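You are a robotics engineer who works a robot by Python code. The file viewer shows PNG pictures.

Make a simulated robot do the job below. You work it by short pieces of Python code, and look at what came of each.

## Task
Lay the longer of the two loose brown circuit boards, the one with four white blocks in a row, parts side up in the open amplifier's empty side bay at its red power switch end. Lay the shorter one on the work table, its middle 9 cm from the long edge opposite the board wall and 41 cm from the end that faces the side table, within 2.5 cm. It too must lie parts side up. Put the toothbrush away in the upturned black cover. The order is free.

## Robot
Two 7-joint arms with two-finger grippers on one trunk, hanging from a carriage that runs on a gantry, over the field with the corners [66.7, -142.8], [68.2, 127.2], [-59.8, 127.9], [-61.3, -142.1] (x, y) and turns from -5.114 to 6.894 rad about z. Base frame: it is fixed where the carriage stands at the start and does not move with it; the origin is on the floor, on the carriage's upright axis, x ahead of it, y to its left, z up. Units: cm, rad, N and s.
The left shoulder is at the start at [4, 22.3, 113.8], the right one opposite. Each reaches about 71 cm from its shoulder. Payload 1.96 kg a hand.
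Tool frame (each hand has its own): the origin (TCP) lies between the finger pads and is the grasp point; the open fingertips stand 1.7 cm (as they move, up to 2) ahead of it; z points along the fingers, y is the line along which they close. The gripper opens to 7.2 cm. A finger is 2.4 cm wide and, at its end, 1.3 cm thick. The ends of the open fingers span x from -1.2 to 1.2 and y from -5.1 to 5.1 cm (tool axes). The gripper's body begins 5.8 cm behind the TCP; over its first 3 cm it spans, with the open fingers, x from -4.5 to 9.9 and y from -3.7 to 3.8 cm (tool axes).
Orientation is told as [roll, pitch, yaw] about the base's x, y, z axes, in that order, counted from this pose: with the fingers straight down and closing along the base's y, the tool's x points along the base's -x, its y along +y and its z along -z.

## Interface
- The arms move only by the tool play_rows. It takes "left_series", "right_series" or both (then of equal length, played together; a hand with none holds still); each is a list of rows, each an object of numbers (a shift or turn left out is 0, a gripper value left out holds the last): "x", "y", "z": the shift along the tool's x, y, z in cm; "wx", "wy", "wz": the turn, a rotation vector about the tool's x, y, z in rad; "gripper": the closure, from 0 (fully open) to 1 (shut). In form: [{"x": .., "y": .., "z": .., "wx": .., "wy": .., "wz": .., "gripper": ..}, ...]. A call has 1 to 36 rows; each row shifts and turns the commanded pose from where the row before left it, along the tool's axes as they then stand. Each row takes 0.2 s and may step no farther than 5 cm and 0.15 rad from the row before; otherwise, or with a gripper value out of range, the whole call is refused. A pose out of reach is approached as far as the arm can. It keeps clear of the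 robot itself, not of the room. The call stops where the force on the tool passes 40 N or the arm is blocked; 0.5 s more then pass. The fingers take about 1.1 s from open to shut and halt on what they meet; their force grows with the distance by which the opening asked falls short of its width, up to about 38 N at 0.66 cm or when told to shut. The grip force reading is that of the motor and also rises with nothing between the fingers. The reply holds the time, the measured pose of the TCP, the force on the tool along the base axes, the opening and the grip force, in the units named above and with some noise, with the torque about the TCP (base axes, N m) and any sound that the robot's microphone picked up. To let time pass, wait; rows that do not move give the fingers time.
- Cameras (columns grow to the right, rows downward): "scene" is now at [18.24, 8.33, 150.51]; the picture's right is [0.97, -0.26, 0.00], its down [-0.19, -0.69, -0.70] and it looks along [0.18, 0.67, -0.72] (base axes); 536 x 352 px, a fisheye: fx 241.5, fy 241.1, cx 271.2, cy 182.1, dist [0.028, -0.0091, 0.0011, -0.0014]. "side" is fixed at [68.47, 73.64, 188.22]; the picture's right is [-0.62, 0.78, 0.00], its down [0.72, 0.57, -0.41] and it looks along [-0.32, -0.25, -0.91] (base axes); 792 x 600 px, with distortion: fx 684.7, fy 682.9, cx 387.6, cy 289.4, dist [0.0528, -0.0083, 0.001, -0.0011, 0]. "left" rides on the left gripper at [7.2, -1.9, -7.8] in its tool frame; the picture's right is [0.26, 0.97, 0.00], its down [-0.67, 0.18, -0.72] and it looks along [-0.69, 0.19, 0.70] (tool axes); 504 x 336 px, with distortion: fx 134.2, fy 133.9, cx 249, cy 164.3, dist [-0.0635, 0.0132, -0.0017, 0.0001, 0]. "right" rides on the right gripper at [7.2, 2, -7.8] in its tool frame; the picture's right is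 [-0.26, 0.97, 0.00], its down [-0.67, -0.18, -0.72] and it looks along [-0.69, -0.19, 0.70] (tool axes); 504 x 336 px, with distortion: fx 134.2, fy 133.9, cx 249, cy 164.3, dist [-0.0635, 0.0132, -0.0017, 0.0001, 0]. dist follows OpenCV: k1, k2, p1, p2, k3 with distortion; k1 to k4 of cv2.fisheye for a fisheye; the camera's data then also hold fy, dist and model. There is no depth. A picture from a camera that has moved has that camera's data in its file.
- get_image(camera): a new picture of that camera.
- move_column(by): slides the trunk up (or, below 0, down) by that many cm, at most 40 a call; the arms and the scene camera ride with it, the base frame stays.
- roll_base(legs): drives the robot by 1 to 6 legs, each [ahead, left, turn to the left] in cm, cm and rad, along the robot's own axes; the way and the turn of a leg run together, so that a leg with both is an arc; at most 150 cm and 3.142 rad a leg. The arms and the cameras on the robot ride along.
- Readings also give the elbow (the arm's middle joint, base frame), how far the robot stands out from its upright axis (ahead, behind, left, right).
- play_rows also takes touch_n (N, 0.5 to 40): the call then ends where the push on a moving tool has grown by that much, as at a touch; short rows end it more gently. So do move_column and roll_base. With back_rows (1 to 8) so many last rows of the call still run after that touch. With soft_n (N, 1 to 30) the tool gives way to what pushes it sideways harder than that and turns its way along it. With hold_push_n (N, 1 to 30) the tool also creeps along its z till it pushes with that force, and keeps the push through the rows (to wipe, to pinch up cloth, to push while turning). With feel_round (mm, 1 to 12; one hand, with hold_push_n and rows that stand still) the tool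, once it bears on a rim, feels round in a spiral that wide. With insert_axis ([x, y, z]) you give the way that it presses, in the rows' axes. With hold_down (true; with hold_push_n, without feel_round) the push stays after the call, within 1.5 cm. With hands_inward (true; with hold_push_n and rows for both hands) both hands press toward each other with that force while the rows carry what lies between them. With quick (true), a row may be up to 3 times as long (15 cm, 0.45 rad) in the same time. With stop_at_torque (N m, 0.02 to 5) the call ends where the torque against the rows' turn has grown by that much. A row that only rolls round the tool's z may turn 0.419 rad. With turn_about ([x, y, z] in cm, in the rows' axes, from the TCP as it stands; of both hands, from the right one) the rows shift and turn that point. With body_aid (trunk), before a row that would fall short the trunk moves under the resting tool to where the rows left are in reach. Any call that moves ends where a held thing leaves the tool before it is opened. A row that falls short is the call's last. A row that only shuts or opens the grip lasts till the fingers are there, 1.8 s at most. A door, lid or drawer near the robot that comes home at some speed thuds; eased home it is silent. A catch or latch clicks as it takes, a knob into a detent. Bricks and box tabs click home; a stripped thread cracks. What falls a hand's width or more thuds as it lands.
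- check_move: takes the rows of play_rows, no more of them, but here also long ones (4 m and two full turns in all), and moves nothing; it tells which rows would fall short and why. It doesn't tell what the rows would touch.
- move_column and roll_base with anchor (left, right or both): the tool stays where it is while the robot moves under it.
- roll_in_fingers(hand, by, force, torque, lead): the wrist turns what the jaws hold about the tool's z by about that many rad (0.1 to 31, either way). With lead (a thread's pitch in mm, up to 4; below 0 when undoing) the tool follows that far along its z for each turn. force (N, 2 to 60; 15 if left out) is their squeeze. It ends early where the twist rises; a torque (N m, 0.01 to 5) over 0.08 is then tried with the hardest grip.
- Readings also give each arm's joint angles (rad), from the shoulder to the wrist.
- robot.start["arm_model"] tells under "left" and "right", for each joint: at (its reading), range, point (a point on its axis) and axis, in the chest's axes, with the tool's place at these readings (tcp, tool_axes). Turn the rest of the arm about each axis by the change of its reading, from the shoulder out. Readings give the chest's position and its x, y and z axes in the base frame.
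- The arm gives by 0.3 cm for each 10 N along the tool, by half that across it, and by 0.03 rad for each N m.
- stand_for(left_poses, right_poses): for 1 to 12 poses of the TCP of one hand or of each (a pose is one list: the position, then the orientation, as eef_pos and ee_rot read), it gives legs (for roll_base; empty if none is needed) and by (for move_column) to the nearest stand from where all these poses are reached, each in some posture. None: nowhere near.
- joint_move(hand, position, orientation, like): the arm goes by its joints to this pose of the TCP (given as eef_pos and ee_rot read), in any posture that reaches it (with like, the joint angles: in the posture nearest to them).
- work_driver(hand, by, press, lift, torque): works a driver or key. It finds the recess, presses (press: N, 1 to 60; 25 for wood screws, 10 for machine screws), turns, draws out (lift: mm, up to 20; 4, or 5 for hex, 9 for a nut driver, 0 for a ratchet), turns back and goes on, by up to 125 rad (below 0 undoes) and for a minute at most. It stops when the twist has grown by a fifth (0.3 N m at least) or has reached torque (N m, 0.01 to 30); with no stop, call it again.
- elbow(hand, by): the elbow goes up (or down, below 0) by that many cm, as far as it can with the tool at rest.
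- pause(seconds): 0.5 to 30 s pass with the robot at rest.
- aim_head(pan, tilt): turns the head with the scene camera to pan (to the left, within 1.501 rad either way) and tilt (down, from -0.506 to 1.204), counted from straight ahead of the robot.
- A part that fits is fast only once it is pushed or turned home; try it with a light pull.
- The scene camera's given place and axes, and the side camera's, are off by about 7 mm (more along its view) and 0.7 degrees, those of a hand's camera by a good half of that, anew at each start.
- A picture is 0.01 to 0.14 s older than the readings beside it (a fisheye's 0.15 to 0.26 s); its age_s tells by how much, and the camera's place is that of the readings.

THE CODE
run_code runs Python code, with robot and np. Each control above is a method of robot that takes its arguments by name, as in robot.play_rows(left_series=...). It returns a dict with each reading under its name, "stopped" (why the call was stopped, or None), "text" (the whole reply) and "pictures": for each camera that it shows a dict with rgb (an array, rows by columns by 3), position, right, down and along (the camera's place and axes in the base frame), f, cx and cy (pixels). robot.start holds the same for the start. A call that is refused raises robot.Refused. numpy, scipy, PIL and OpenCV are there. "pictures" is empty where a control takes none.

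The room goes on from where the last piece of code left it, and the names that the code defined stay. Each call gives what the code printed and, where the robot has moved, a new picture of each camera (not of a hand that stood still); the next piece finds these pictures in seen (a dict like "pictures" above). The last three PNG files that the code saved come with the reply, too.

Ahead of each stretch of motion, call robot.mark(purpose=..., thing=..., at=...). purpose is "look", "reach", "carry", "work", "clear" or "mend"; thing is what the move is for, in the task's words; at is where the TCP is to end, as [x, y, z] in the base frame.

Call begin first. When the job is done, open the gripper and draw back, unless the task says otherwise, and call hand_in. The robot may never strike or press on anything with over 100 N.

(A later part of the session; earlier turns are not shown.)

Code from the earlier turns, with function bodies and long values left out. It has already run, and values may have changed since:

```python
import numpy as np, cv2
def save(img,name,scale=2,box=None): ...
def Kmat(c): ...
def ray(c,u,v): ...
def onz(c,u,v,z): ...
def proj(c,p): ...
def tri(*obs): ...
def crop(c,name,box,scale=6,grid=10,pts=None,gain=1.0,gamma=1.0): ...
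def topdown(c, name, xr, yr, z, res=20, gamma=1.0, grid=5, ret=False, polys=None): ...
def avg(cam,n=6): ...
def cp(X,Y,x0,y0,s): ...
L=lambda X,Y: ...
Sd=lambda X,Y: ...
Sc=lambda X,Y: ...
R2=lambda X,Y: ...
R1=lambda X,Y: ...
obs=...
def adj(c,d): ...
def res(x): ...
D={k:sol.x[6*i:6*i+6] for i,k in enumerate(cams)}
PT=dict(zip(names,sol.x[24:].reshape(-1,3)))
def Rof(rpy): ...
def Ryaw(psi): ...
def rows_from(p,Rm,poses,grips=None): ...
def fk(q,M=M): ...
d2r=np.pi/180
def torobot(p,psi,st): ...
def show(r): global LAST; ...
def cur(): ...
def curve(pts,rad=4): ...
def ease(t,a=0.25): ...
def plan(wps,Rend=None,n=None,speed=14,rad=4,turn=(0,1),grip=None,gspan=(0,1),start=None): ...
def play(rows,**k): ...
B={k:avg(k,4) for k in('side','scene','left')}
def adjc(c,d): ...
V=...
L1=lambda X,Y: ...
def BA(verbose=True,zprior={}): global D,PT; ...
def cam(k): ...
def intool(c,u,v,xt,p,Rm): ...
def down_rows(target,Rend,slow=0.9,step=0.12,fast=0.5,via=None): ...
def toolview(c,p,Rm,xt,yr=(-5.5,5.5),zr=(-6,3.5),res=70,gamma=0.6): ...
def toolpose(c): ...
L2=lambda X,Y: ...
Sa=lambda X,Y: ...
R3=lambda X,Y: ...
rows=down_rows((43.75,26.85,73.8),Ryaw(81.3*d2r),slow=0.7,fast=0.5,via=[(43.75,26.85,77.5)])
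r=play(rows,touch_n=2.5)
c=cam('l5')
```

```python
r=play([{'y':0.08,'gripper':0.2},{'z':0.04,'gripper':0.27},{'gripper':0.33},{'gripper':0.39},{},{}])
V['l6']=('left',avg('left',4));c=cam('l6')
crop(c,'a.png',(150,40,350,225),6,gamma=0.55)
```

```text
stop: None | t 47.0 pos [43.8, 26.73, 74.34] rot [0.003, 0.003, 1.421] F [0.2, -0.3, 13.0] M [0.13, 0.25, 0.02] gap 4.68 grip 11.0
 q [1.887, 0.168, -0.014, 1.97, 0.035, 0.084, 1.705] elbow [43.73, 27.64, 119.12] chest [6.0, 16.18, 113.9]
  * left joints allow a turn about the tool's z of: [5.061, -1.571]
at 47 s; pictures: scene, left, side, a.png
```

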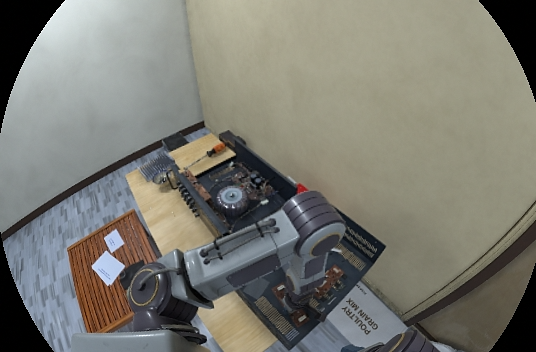

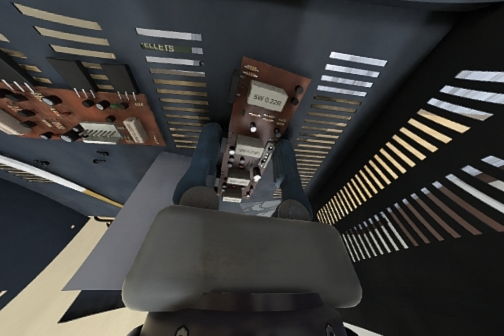

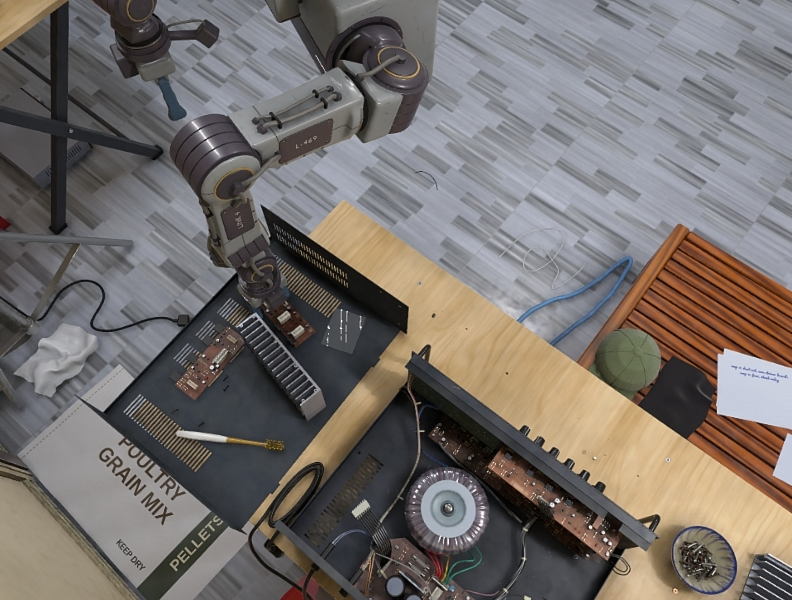

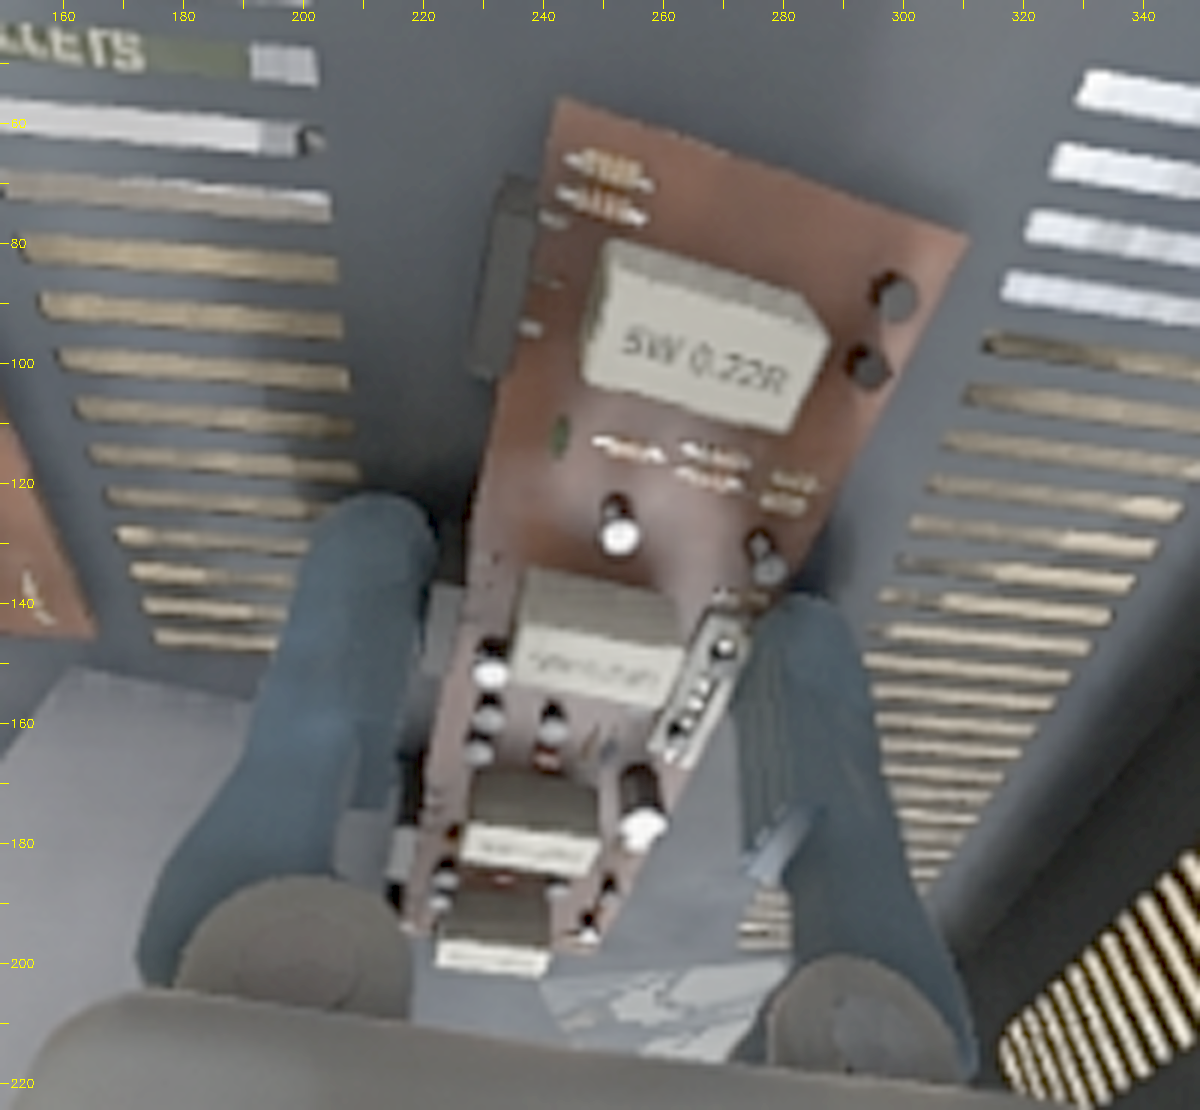

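```python
L4=lambda X,Y:cp(X,Y,195,40,9)
L4b=lambda X,Y:cp(X,Y,0,30,8)
L5=lambda X,Y:cp(X,Y,150,40,7)
L6=lambda X,Y:cp(X,Y,150,40,6)
L3=lambda X,Y:cp(X,Y,40,0,4.5)
obs['L+-'].update(l4=L4(468,103),l5=L5(668,121),r3=R3(256,407))
obs['L--'].update(l4=L4(912,253),l5=L5(1158,293),r3=R3(226,263))
obs['L-+'].update(l4=L4(503,1210),l5=L5(698,1129))
obs['S--'].update(l4=L4b(1378,398),r3=R3(392,518))
obs['S-+'].update(l4=L4b(1470,752),l5=L5(97,760),r3=R3(524,430))
obs['S++'].update(l4=L4b(598,704),r3=R3(596,703))
obs['S+-'].update(l4=L4b(210,316),r3=R3(486,768))
obs['Hb--'].update(l4=L4b(1437,785),l5=L5(62,791),r3=R3(548,315))
obs['H--'].update(r3=R3(773,333));obs['H+-'].update(r3=R3(756,492))
obs['H-+'].update(l3=L3(766,427));obs['H++'].update(l3=L3(613,360));obs['cov-+'].update(l3=L3(1357,675));obs['covb-+'].update(l3=L3(1225,503))
obs['conn'].update(l3=L3(579,703));obs['vent0'].update(l3=L3(768,634));obs['ampback'].update(l3=L3(74,651));obs['tie3'].update(l3=L3(721,705))
obs['b1a']={'l4':L4(490,399),'l5':L5(690,452)}
obs['b1b']={'l4':L4(700,463),'l5':L5(935,521),'r3':R3(318,277)}
obs['conA']={'l4':L4(646,706),'l5':L5(842,728)}
obs['conB']={'l4':L4(692,735),'l5':L5(896,762)}
obs['conC']={'l4':L4(612,912),'l5':L5(808,917)}
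obs['t2']={'l4':L4(326,637),'l5':L5(513,688)}
obs['bigcap']={'l4':L4(559,984),'l5':L5(757,985),'side':Sa(906,399),'r3':R3(556,92)}
ZP={'washer':(72.08,0.05),'tcorner':(72.0,0.1),'sheet':(72.2,0.1),'sheet2':(72.2,0.1),'covb-+':(72.05,0.1)}
BA(False,zprior=ZP)
def pp(ns):
    for n in ns: print(n,PT[n].round(2),{k:round(float(np.linalg.norm(proj(cam(k),PT[n])[0]-uv)),1) for k,uv in obs[n].items()})
pp(['L--','L-+','L++','L+-','S--','S-+','S++','S+-','b1a','b1b','conA','conB','conC','t2','bigcap','vent0','conn','Hb--','H--','H+-'])
ev=PT['L-+']-PT['L--'];ev[2]=0;ev/=np.linalg.norm(ev);eu=np.array([ev[1],-ev[0],0])
for n in['L+-','L-+','b1a','b1b','conA','conB','conC','t2','bigcap']: d=PT[n]-PT['L--'];print(n,'u,v,z',round(d@eu,2),round(d@ev,2),PT[n][2].round(2))
print(V['l5'][1]['position'],V['l6'][1]['position'])
crop(cam('l6'),'a.png',(195,105,305,185),13,gamma=0.55,grid=5)
sc=avg('scene',5);crop(sc,'b.png',(265,265,345,335),14,gamma=0.6)
rr=avg('right',5);crop(rr,'c.png',(300,0,420,80),12,gamma=0.6)
```

```text
side [-0.2348 -0.2118 -0.2474 -0.0038  0.0013 -0.0014]
scene [-0.2051  0.0234  0.2721 -0.0008 -0.0044 -0.0005]
left [ 0.0658  0.242  -0.0593 -0.0014 -0.0045 -0.0018]
right [ 0.0728  0.0085  0.1751 -0.0078 -0.0003  0.0006]
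L-- [40.31 21.38 72.4 ] {'side': 0.3, 'right': 0.6, 'scene': 0.2, 'left': 0.1, 'l4': 0.5, 'l5': 0.8, 'r3': 0.2}
L-+ [42.71 36.83 72.48] {'side': 0.1, 'right': 0.3, 'scene': 0.1, 'left': 0.4, 'l4': 0.3, 'l5': 0.1}
L++ [47.34 36.1  72.61] {'side': 0.1, 'scene': 0.3, 'left': 0.5}
L+- [44.91 20.69 72.28] {'side': 0.1, 'right': 0.6, 'scene': 0.1, 'l4': 0.7, 'l5': 0.7, 'r3': 0.5}
S-- [52.   23.56 72.33] {'side': 0.1, 'right': 0.4, 'scene': 0.3, 'l4': 0.4, 'r3': 0.5}
S-+ [52.12 28.53 72.15] {'right': 0.5, 'scene': 0.7, 'left': 0.2, 'l4': 0.4, 'l5': 0.2, 'r3': 0.5}
S++ [65.36 28.74 72.53] {'side': 0.2, 'right': 0.6, 'scene': 0.4, 'l4': 0.1, 'r3': 0.4}
S+- [65.44 24.1  72.46] {'side': 0.4, 'right': 0.3, 'scene': 0.9, 'l4': 0.5, 'r3': 0.8}
b1a [44.44 23.14 72.96] {'l4': 0.2, 'l5': 0.2}
b1b [42.2  23.24 73.78] {'l4': 1.0, 'l5': 1.4, 'r3': 0.2}
conA [41.99 26.85 72.05] {'l4': 0.1, 'l5': 0.1}
conB [41.39 26.85 72.68] {'l4': 0.4, 'l5': 0.4}
conC [42.02 29.46 73.09] {'l4': 0.2, 'l5': 0.2}
t2 [46.08 25.67 73.55] {'l4': 0.1, 'l5': 0.1}
bigcap [42.65 30.33 73.73] {'l4': 0.4, 'l5': 0.3, 'side': 0.2, 'r3': 0.2}
vent0 [54.07 61.03 73.34] {'side': 0.1, 'right': 0.5, 'scene': 0.6, 'l3': 0.9}
conn [61.85 63.02 78.64] {'side': 0.2, 'scene': 0.2, 'right': 0.3, 'l3': 0.4}
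Hb-- [52.69 29.71 71.44] {'left': 7.4, 'right': 10.9, 'scene': 9.9, 'l4': 3.4, 'l5': 6.1, 'r3': 14.2}
H-- [48.77 29.93 82.64] {'side': 0.1, 'right': 0.4, 'scene': 0.2, 'left': 0.1, 'r3': 0.1}
H+- [52.78 29.23 82.78] {'side': 0.0, 'right': 0.3, 'scene': 0.5, 'r3': 0.5}
L+- u,v,z 4.65 0.03 72.28
L-+ u,v,z 0.0 15.64 72.48
b1a u,v,z 3.81 2.38 72.96
b1b u,v,z 1.59 2.13 73.78
conA u,v,z 0.82 5.66 72.05
conB u,v,z 0.23 5.57 72.68
conC u,v,z 0.45 8.25 73.09
t2 u,v,z 5.04 5.13 73.55
bigcap u,v,z 0.94 9.21 73.73
[44.81 19.49 81.88] [44.77 19.69 82.38]
at 47 s; pictures: a.png, b.png, c.png
```

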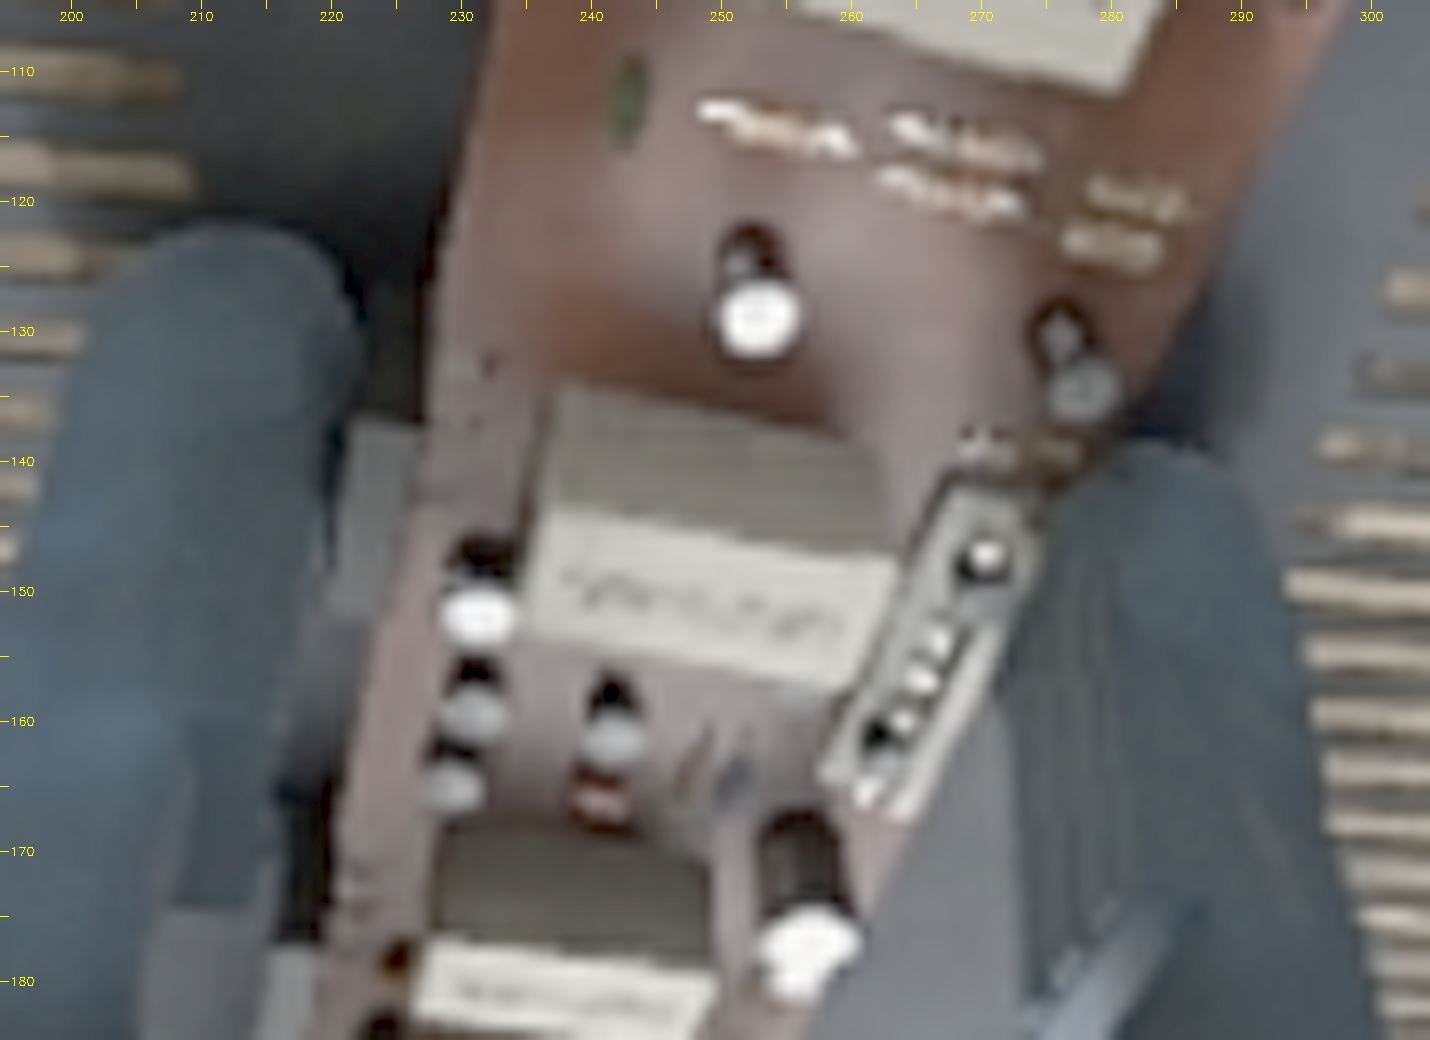

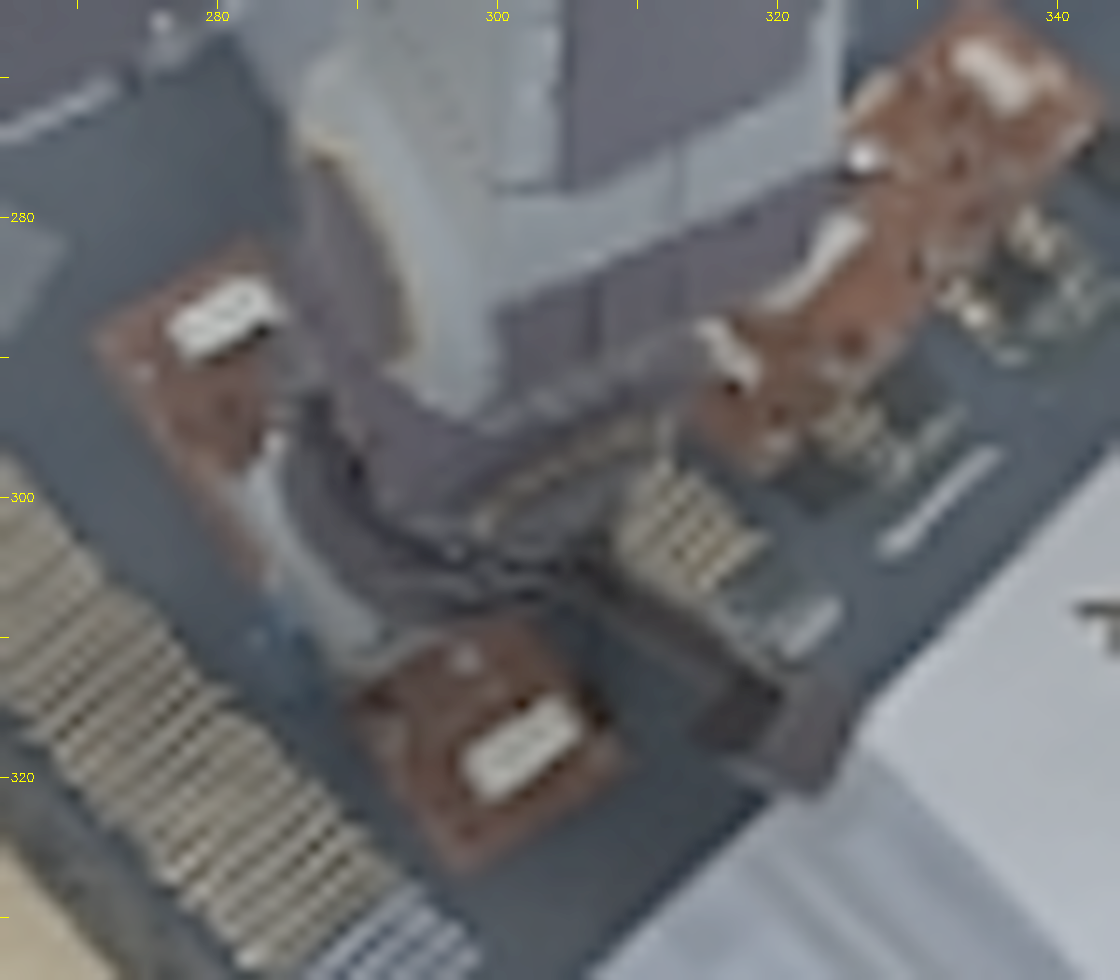

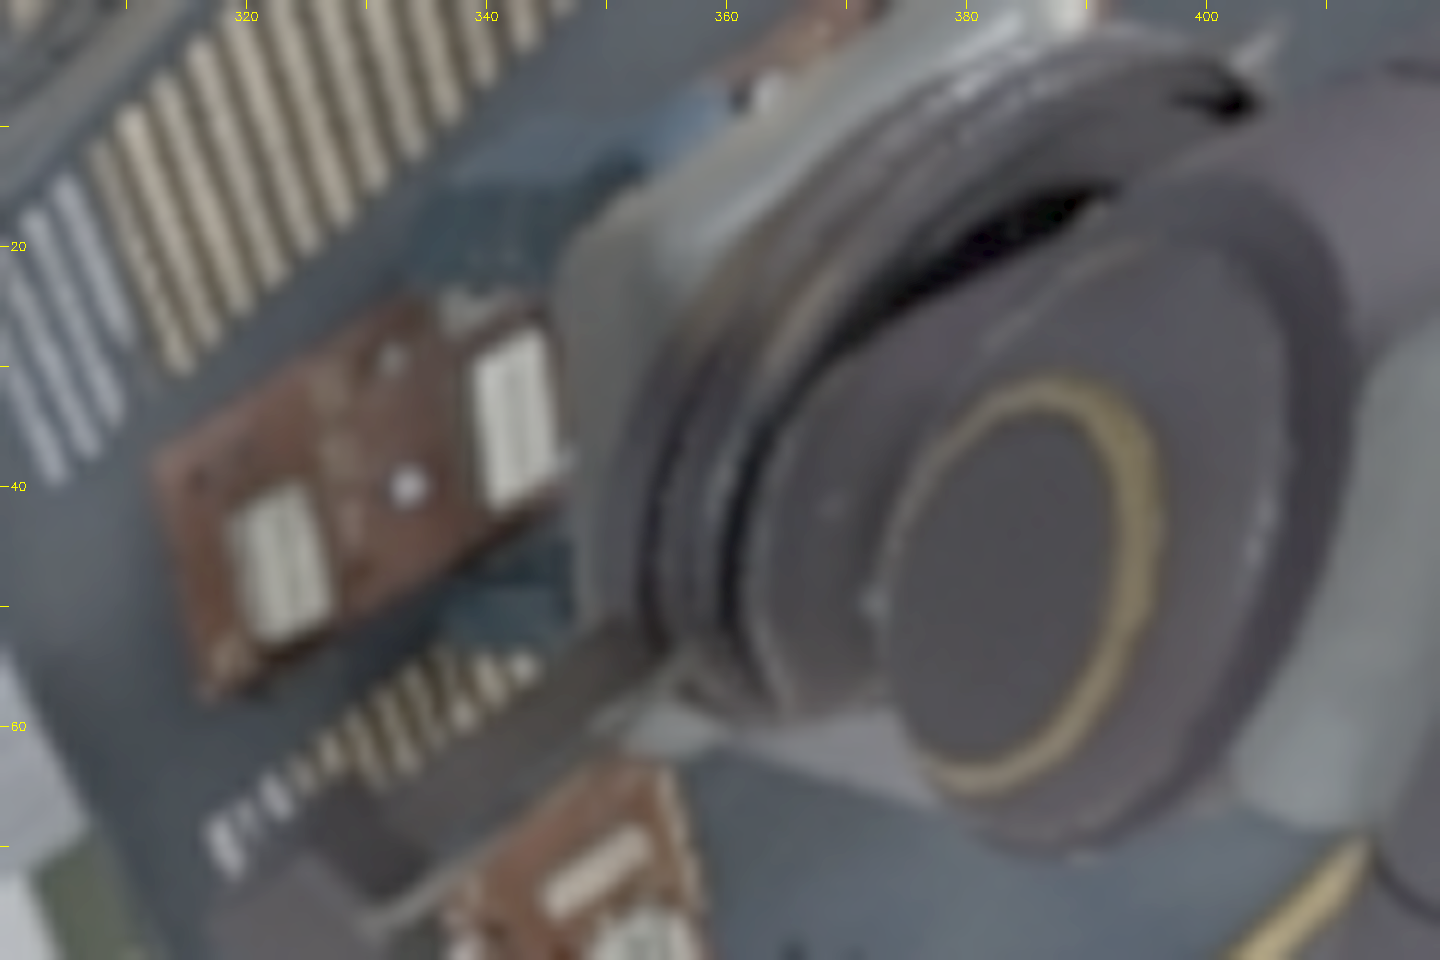

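```python
for k in('l4','l5','r3'): obs['Hb--'].pop(k)
robot.mark(purpose='carry',thing='longer circuit board',at=[52.5,60.3,75.4])
r=play([{'z':-a} for a in(0.15,0.2,0.2,0.25,0.25,0.25,0.2)])
V['l7']=('left',avg('left',4));c=cam('l7')
crop(c,'a.png',(150,40,350,225),6,gamma=0.55)
```

```text
stop: None | t 48.8 pos [43.75, 26.93, 75.62] rot [0.002, 0.003, 1.421] F [0.0, 0.7, -0.7] M [-0.02, -0.01, 0.04] gap 4.68 grip 11.5
 q [1.936, 0.171, -0.019, 2.012, 0.038, 0.082, 1.702] elbow [43.44, 28.03, 120.28] chest [6.01, 16.24, 113.74]
  * left joints allow a turn about the tool's z of: [4.887, -1.571]
at 49 s; pictures: scene, left, side, a.png
```

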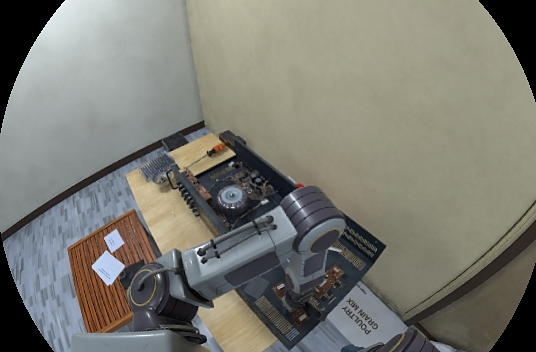

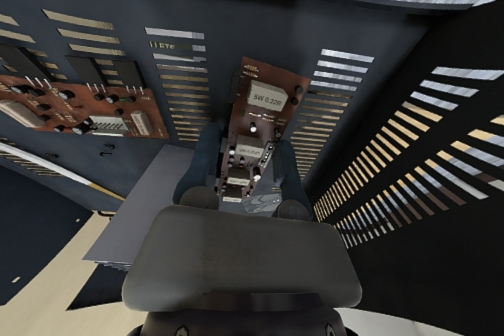

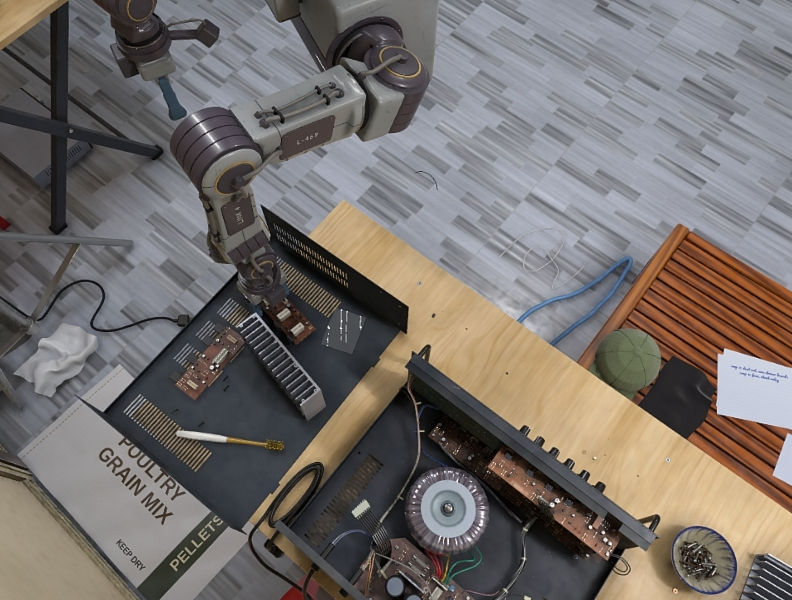

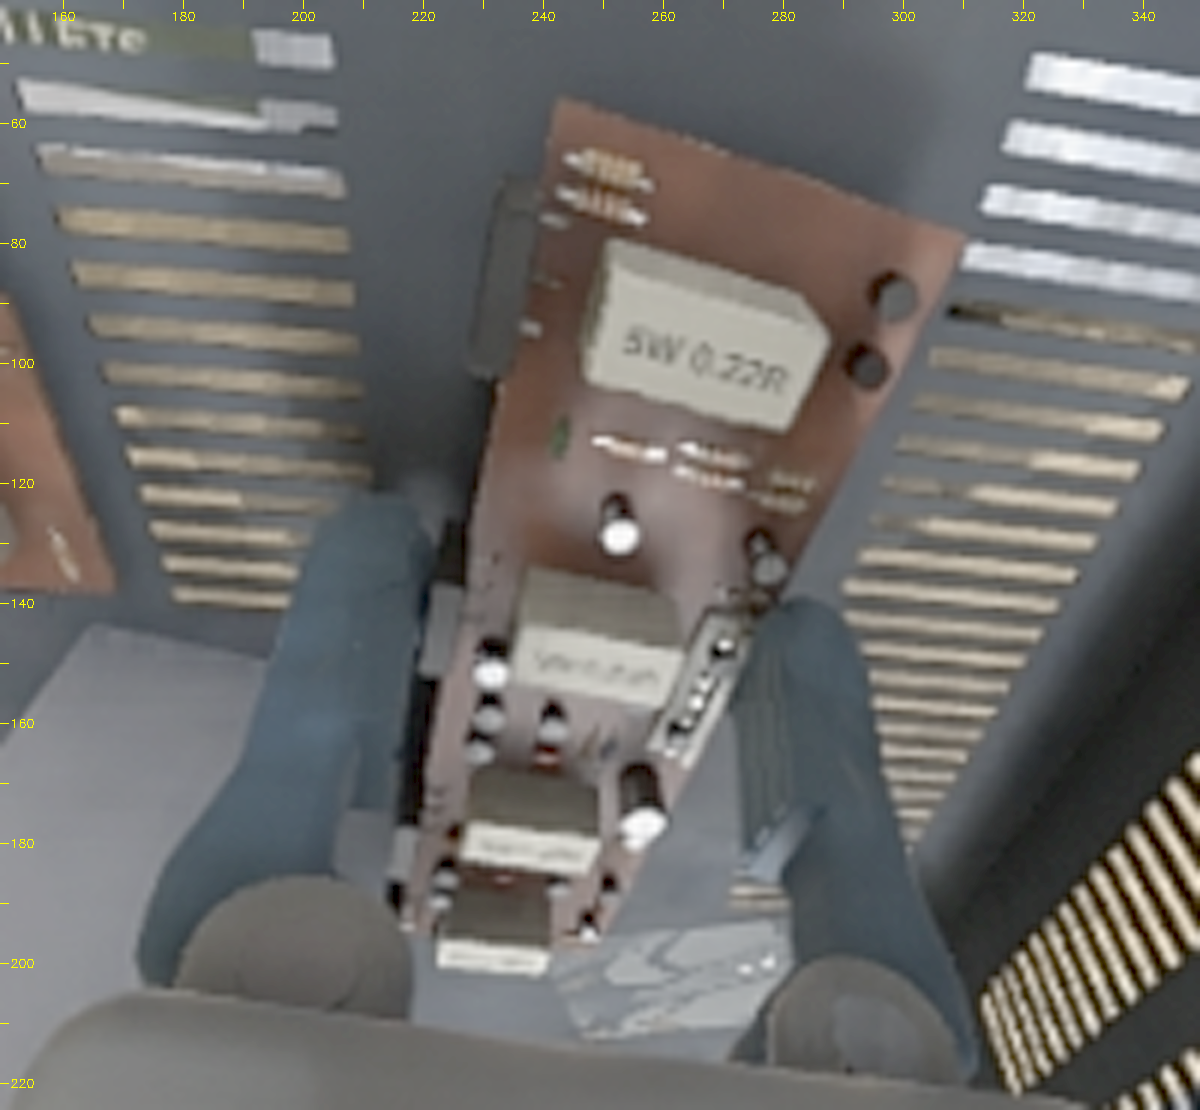

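```python
BA(False,zprior=ZP)
def plane(c,a,b):
    o,d1=ray(c,*a);_,d2=ray(c,*b);n=np.cross(d1,d2);return o,n/np.linalg.norm(n)
def hit(c,uv,pl):
    o,d=ray(c,*uv);return (o+d*((pl[0]-o)@pl[1])/(d@pl[1])).round(2)
Sc5=lambda X,Y:cp(X,Y,260,330,5)
L3b=lambda X,Y:cp(X,Y,100,90,7)
pl=plane(cam('side'),Sc5(698,302),Sc5(150,977))
print('lip top',hit(cam('l3'),L3b(135,150),pl),hit(cam('l3'),L3b(600,226),pl),hit(cam('l3'),L3b(895,274),pl),'bottom',hit(cam('l3'),L3b(600,185),pl))
for nm,XY,z in[('panel in top',(727,183),86.6),('panel out top',(762,105),86.6),('panel in2',(1200,535),86.6),('small pcb corner',(838,528),75.5),('conn',(457,910),78.9),('conn',(522,846),78.9),('cord end',(362,1078),80),('toroid edge',(727,900),77)]:
    print(nm,onz(cam('side'),*Sc5(*XY),z).round(2))
crop(cam('s3'),'a.png',(205,170,320,270),11,gamma=0.5)
wire=[(747,250),(757,320),(779,372),(793,440),(796,505),(795,610),(770,700),(697,835)]
pts=[]
for XY in wire:
    pts+=[onz(cam('side'),*Sc5(*XY),z) for z in(74,76,78,80)]
    print(XY,onz(cam('side'),*Sc5(*XY),76).round(1))
crop(adjc(B['scene'],D['scene']),'b.png',(280,175,360,230),16,gamma=0.5,pts=proj(adjc(B['scene'],D['scene']),pts))
crop(cam('right'),'c.png',(420,30,504,140),10,gamma=0.5,pts=proj(cam('right'),pts))
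p,Rm=toolpose(V['l7'][1])
for XY in[(558,97),(968,233),(596,950),(402,930)]:
    o,d=ray(cam('l7'),*L6(*XY));o=Rm.T@(o-p);d=Rm.T@d;print((o+d*(1.95-o[2])/d[2]).round(2))
```

```text
side [-0.2649 -0.2636 -0.2671 -0.0043  0.0017 -0.0012]
scene [-0.1741  0.0206  0.2421 -0.0007 -0.0048  0.0005]
left [ 0.0439  0.2766 -0.0715 -0.0005 -0.0038 -0.001 ]
right [ 7.740e-02 -1.470e-02  1.852e-01 -7.500e-03 -1.000e-04  8.000e-04]
lip top [70.83 55.7  75.72] [58.33 55.74 75.62] [49.98 55.76 75.47] bottom [58.89 55.46 73.86]
panel in top [41.84 55.9  86.6 ]
panel out top [39.15 55.2  86.6 ]
panel in2 [41.7  73.52 86.6 ]
small pcb corner [46.  64.1 75.5]
conn [63.12 62.25 78.9 ]
conn [60.46 62.62 78.9 ]
cord end [68.53 63.16 80.  ]
toroid edge [57.61 68.43 77.  ]
(747, 250) [40.5 56.1 76. ]
(757, 320) [42.2 57.8 76. ]
(779, 372) [43.2 59.5 76. ]
(793, 440) [44.7 61.2 76. ]
(796, 505) [46.4 62.6 76. ]
(795, 610) [49.1 64.6 76. ]
(770, 700) [51.8 65.7 76. ]
(697, 835) [56.6 66.5 76. ]
[ 5.93 -1.87  1.95]
[5.97 2.74 1.95]
[-9.73  2.73  1.95]
[-10.09  -1.9    1.95]
at 49 s; pictures: a.png, b.png, c.png
```

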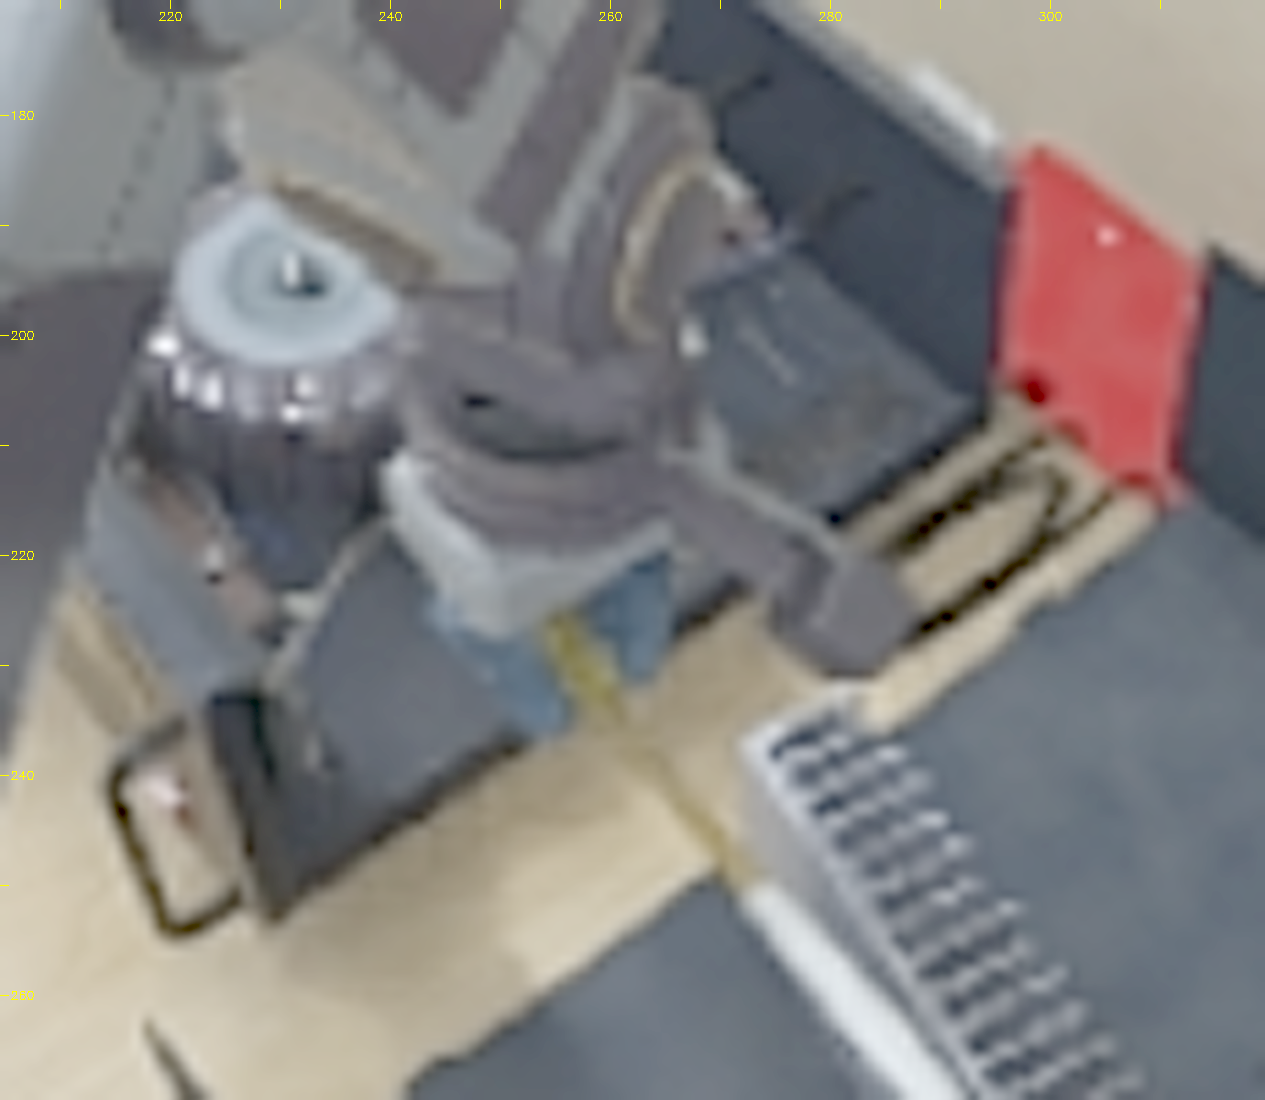

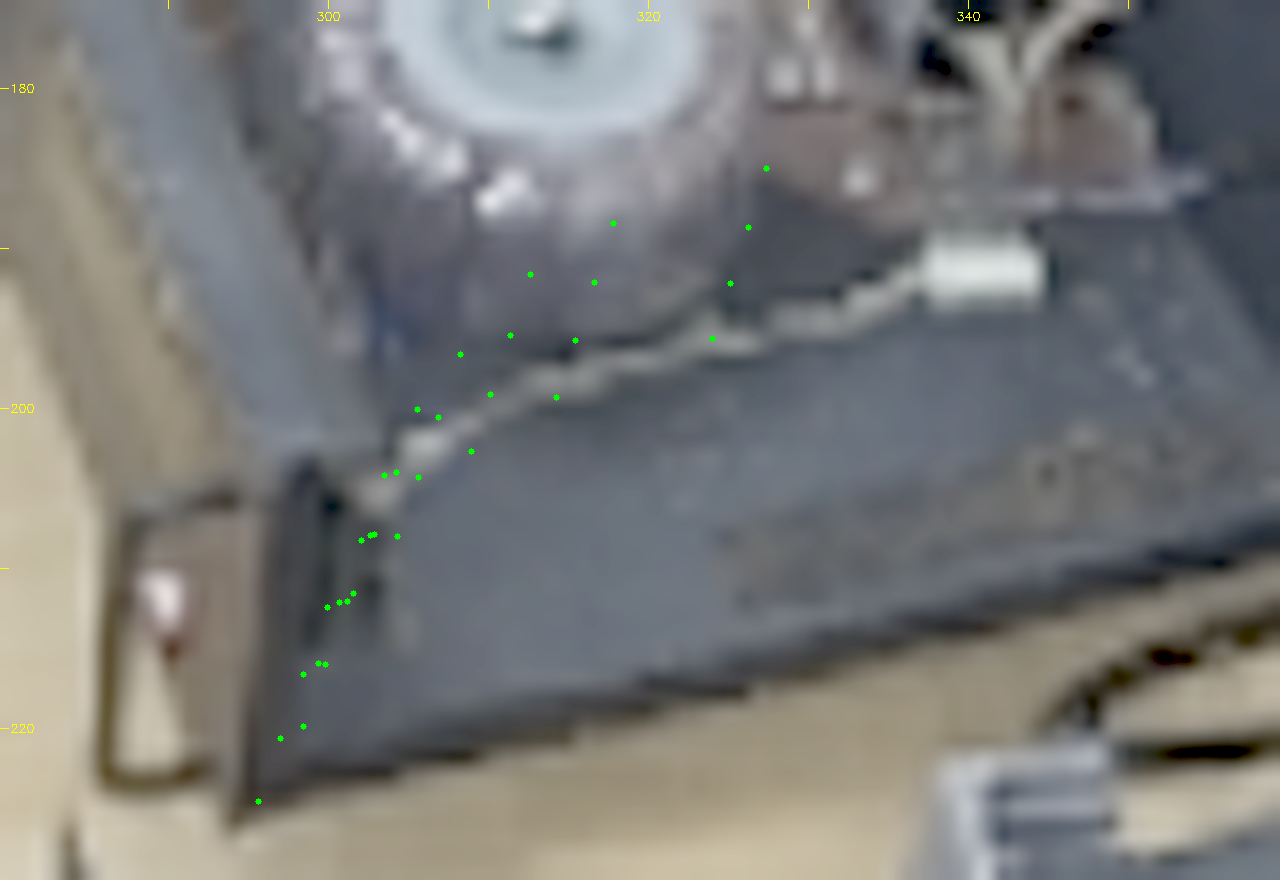

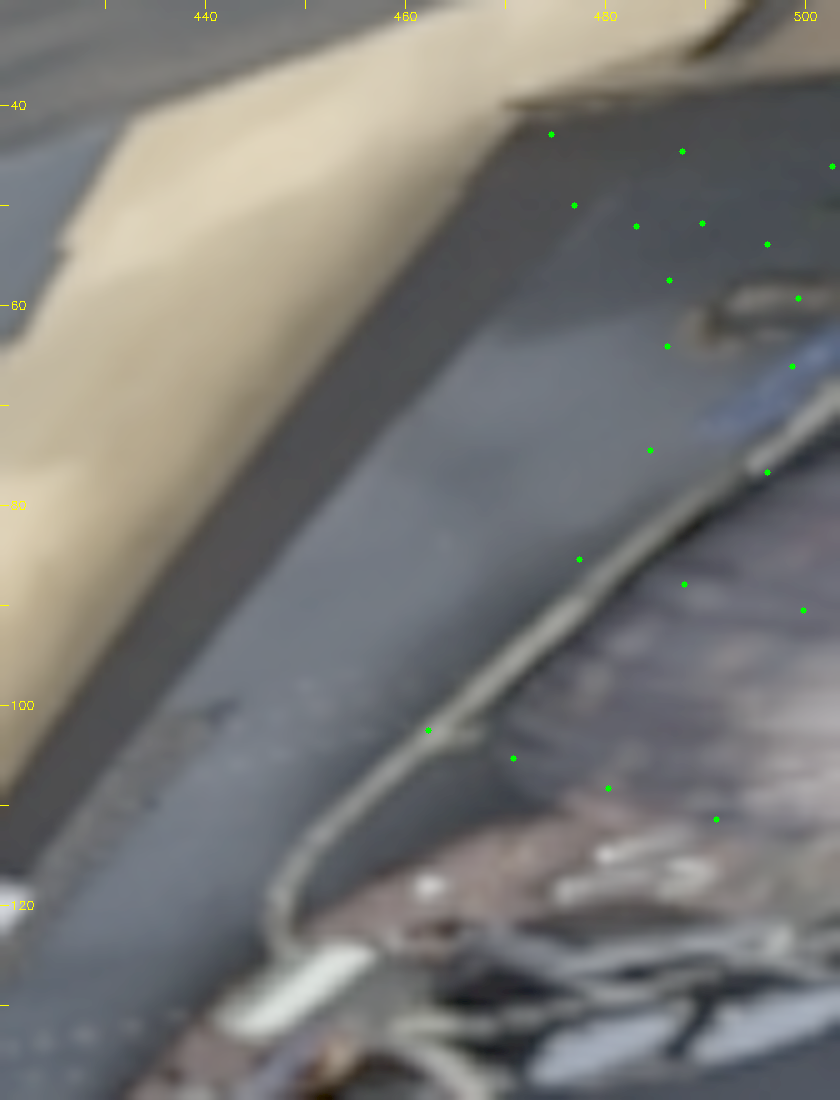

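```python
robot.mark(purpose='carry',thing='longer circuit board',at=[55.6,60.6,75.6])
rows,poses=plan([(43.6,26.9,88.5),(55.6,59.0,88.5),(55.6,59.0,82)],Ryaw(0),rad=[3.5,4],speed=12,turn=(0.3,0.88))
print(len(rows),robot.check_move(left_series=rows)['text'])
for p,Q in poses[5:14]: print(p.round(1),round(np.arctan2(-Q[1,0],-Q[0,0])/d2r))
r=play(rows)
V['l8']=('left',avg('left',4));c=cam('l8')
crop(c,'a.png',(60,0,460,240),3.6,gamma=0.5,pts=proj(c,[[x,55.72,75.5] for x in(45,50,55,60,65,70)]+[PT['conn']]+[[41.84,y,86.6] for y in(56,60,64)]))
```

```text
29 every row is in reach
[43.7 26.9 81.4] 81
[43.7 26.9 83.5] 81
[43.7 27.  85.9] 81
[44.  28.  87.9] 81
[44.8 30.1 88.5] 80
[45.6 32.3 88.5] 77
[46.4 34.5 88.5] 73
[47.2 36.7 88.5] 67
[48.1 38.9 88.5] 61
stop: stopped in row 13 (left hand): the held thing left the tool; the commanded pose is now the measured one | t 51.6 pos [46.54, 34.4, 88.37] rot [0.0, 0.004, 1.271] F [1.2, 0.5, 0.2] M [0.06, 0.02, -0.01] gap 4.31 grip 0.1
 q [2.492, 0.304, -0.328, 2.224, 0.028, -0.213, 1.265] elbow [38.19, 34.96, 131.7] chest [6.01, 16.23, 113.74]
  * left joints allow a turn about the tool's z of: [4.363, -1.745]
  * stopped in row 13 (left hand): the held thing left the tool; the commanded pose is now the measured one
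at 52 s; pictures: scene, left, side, a.png
```

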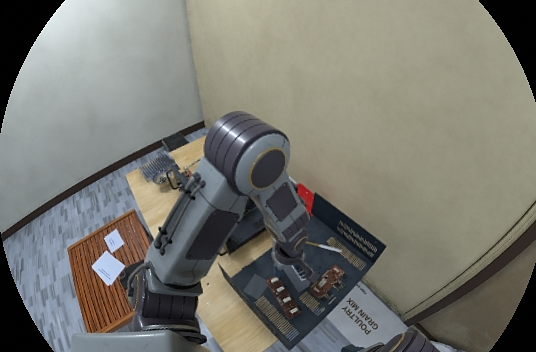

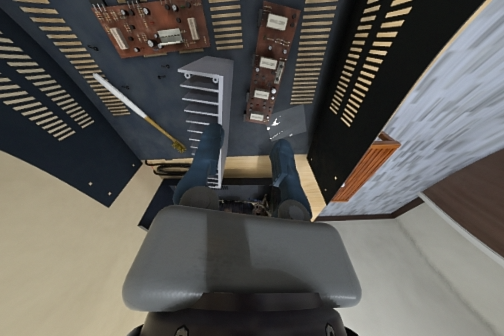

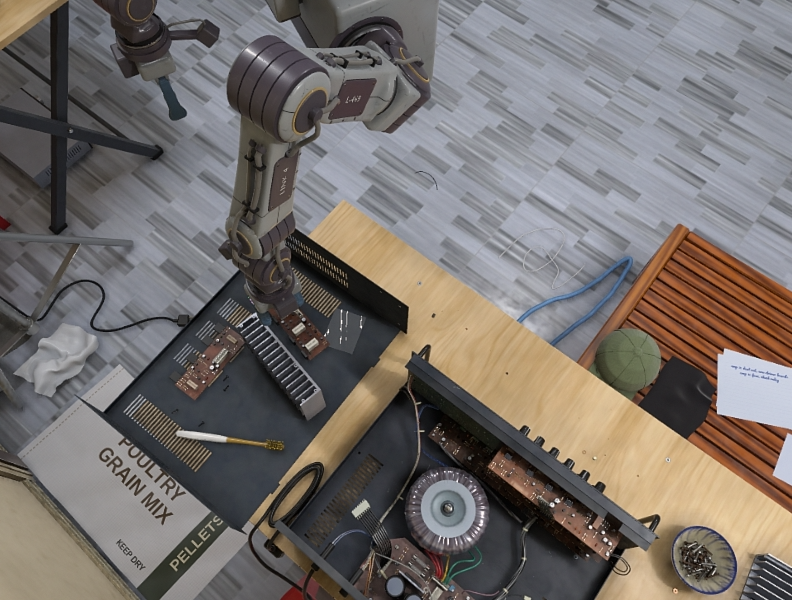

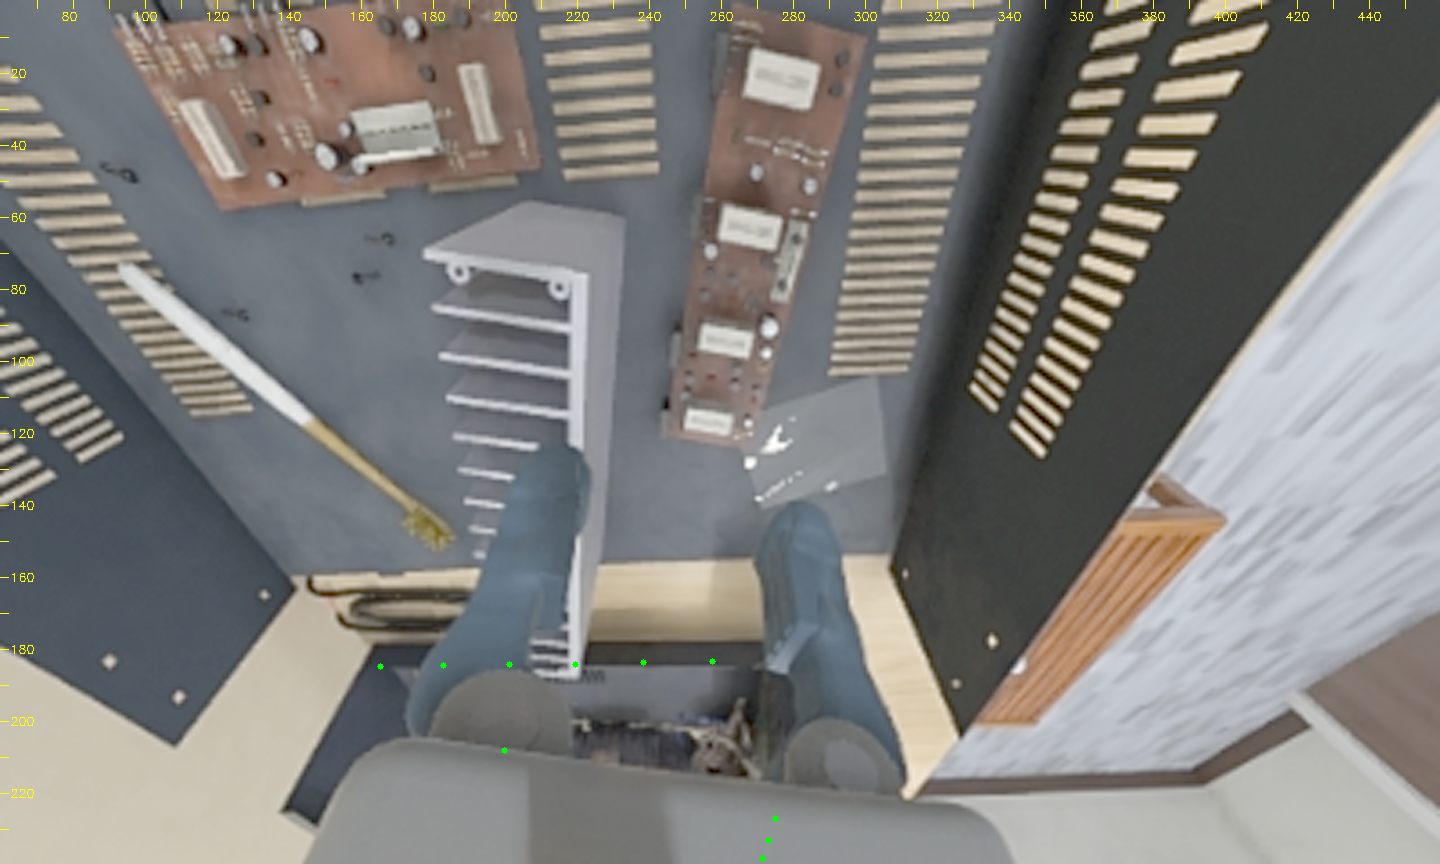

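```python
print(r['text']);print([k for k in r.keys()])
V['r8']=('right',avg('right',6));V['d8']=('side',avg('side',5));V['s8']=('scene',avg('scene',5));V['l8']=('left',avg('left',8))
crop(cam('l8'),'a.png',(215,0,325,135),10,gamma=0.6)
crop(cam('r8'),'b.png',(300,0,420,80),12,gamma=0.6)
crop(cam('d8'),'c.png',(215,255,345,370),10,gamma=0.6)
```

```text
t: 51.6
left_eef_pos: [46.54, 34.4, 88.37]
left_ee_rot: [0.0, 0.004, 1.271]
left_ft_force: [1.2, 0.5, 0.2]
left_moment: [0.06, 0.02, -0.01]
left_finger_gap: 4.31
left_grip_force: 0.1
left_joint angles: [2.492, 0.304, -0.328, 2.224, 0.028, -0.213, 1.265]
left_elbow: [38.19, 34.96, 131.7]
right_eef_pos: [35.38, 5.79, 107.58]
right_ee_rot: [0.0, 0.002, -0.441]
right_ft_force: [-0.4, 0.3, -0.2]
right_moment: [-0.03, -0.01, 0.0]
right_finger_gap: 7.19
right_grip_force: 0.0
right_joint angles: [2.625, -0.113, 1.061, 1.689, 0.733, -0.96, 0.382]
right_elbow: [14.68, -6.78, 135.41]
left joints allow a turn about the tool's z of: [4.363, -1.745]
trunk travel left (down, up): [-46.1, 37.9]
robot x, y, heading: [5.65, 16.4, -0.445]
stands out: [35.6, 9.4, 38.6, 27.9]
chest position: [6.01, 16.23, 113.74]
chest axes: [[0.9037, -0.4282, 0.0], [0.4282, 0.9037, -0.0001], [0.0, 0.0001, 1.0]]
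head pan, tilt: [1.307, 0.801]
stopped in row 13 (left hand): the held thing left the tool; the commanded pose is now the measured one
['stopped', 'text', 't', 'left_eef_pos', 'left_ee_rot', 'left_ft_force', 'left_moment', 'left_finger_gap', 'left_grip_force', 'left_joint angles', 'left_elbow', 'right_eef_pos', 'right_ee_rot', 'right_ft_force', 'right_moment', 'right_finger_gap', 'right_grip_force', 'right_joint angles', 'right_elbow', "left joints allow a turn about the tool's z of", 'trunk travel left (down, up)', 'robot x, y, heading', 'stands out', 'chest position', 'chest axes', 'head pan, tilt', 'stopped in row 13 (left hand)', 'pictures']
at 52 s; pictures: a.png, b.png, c.png
```

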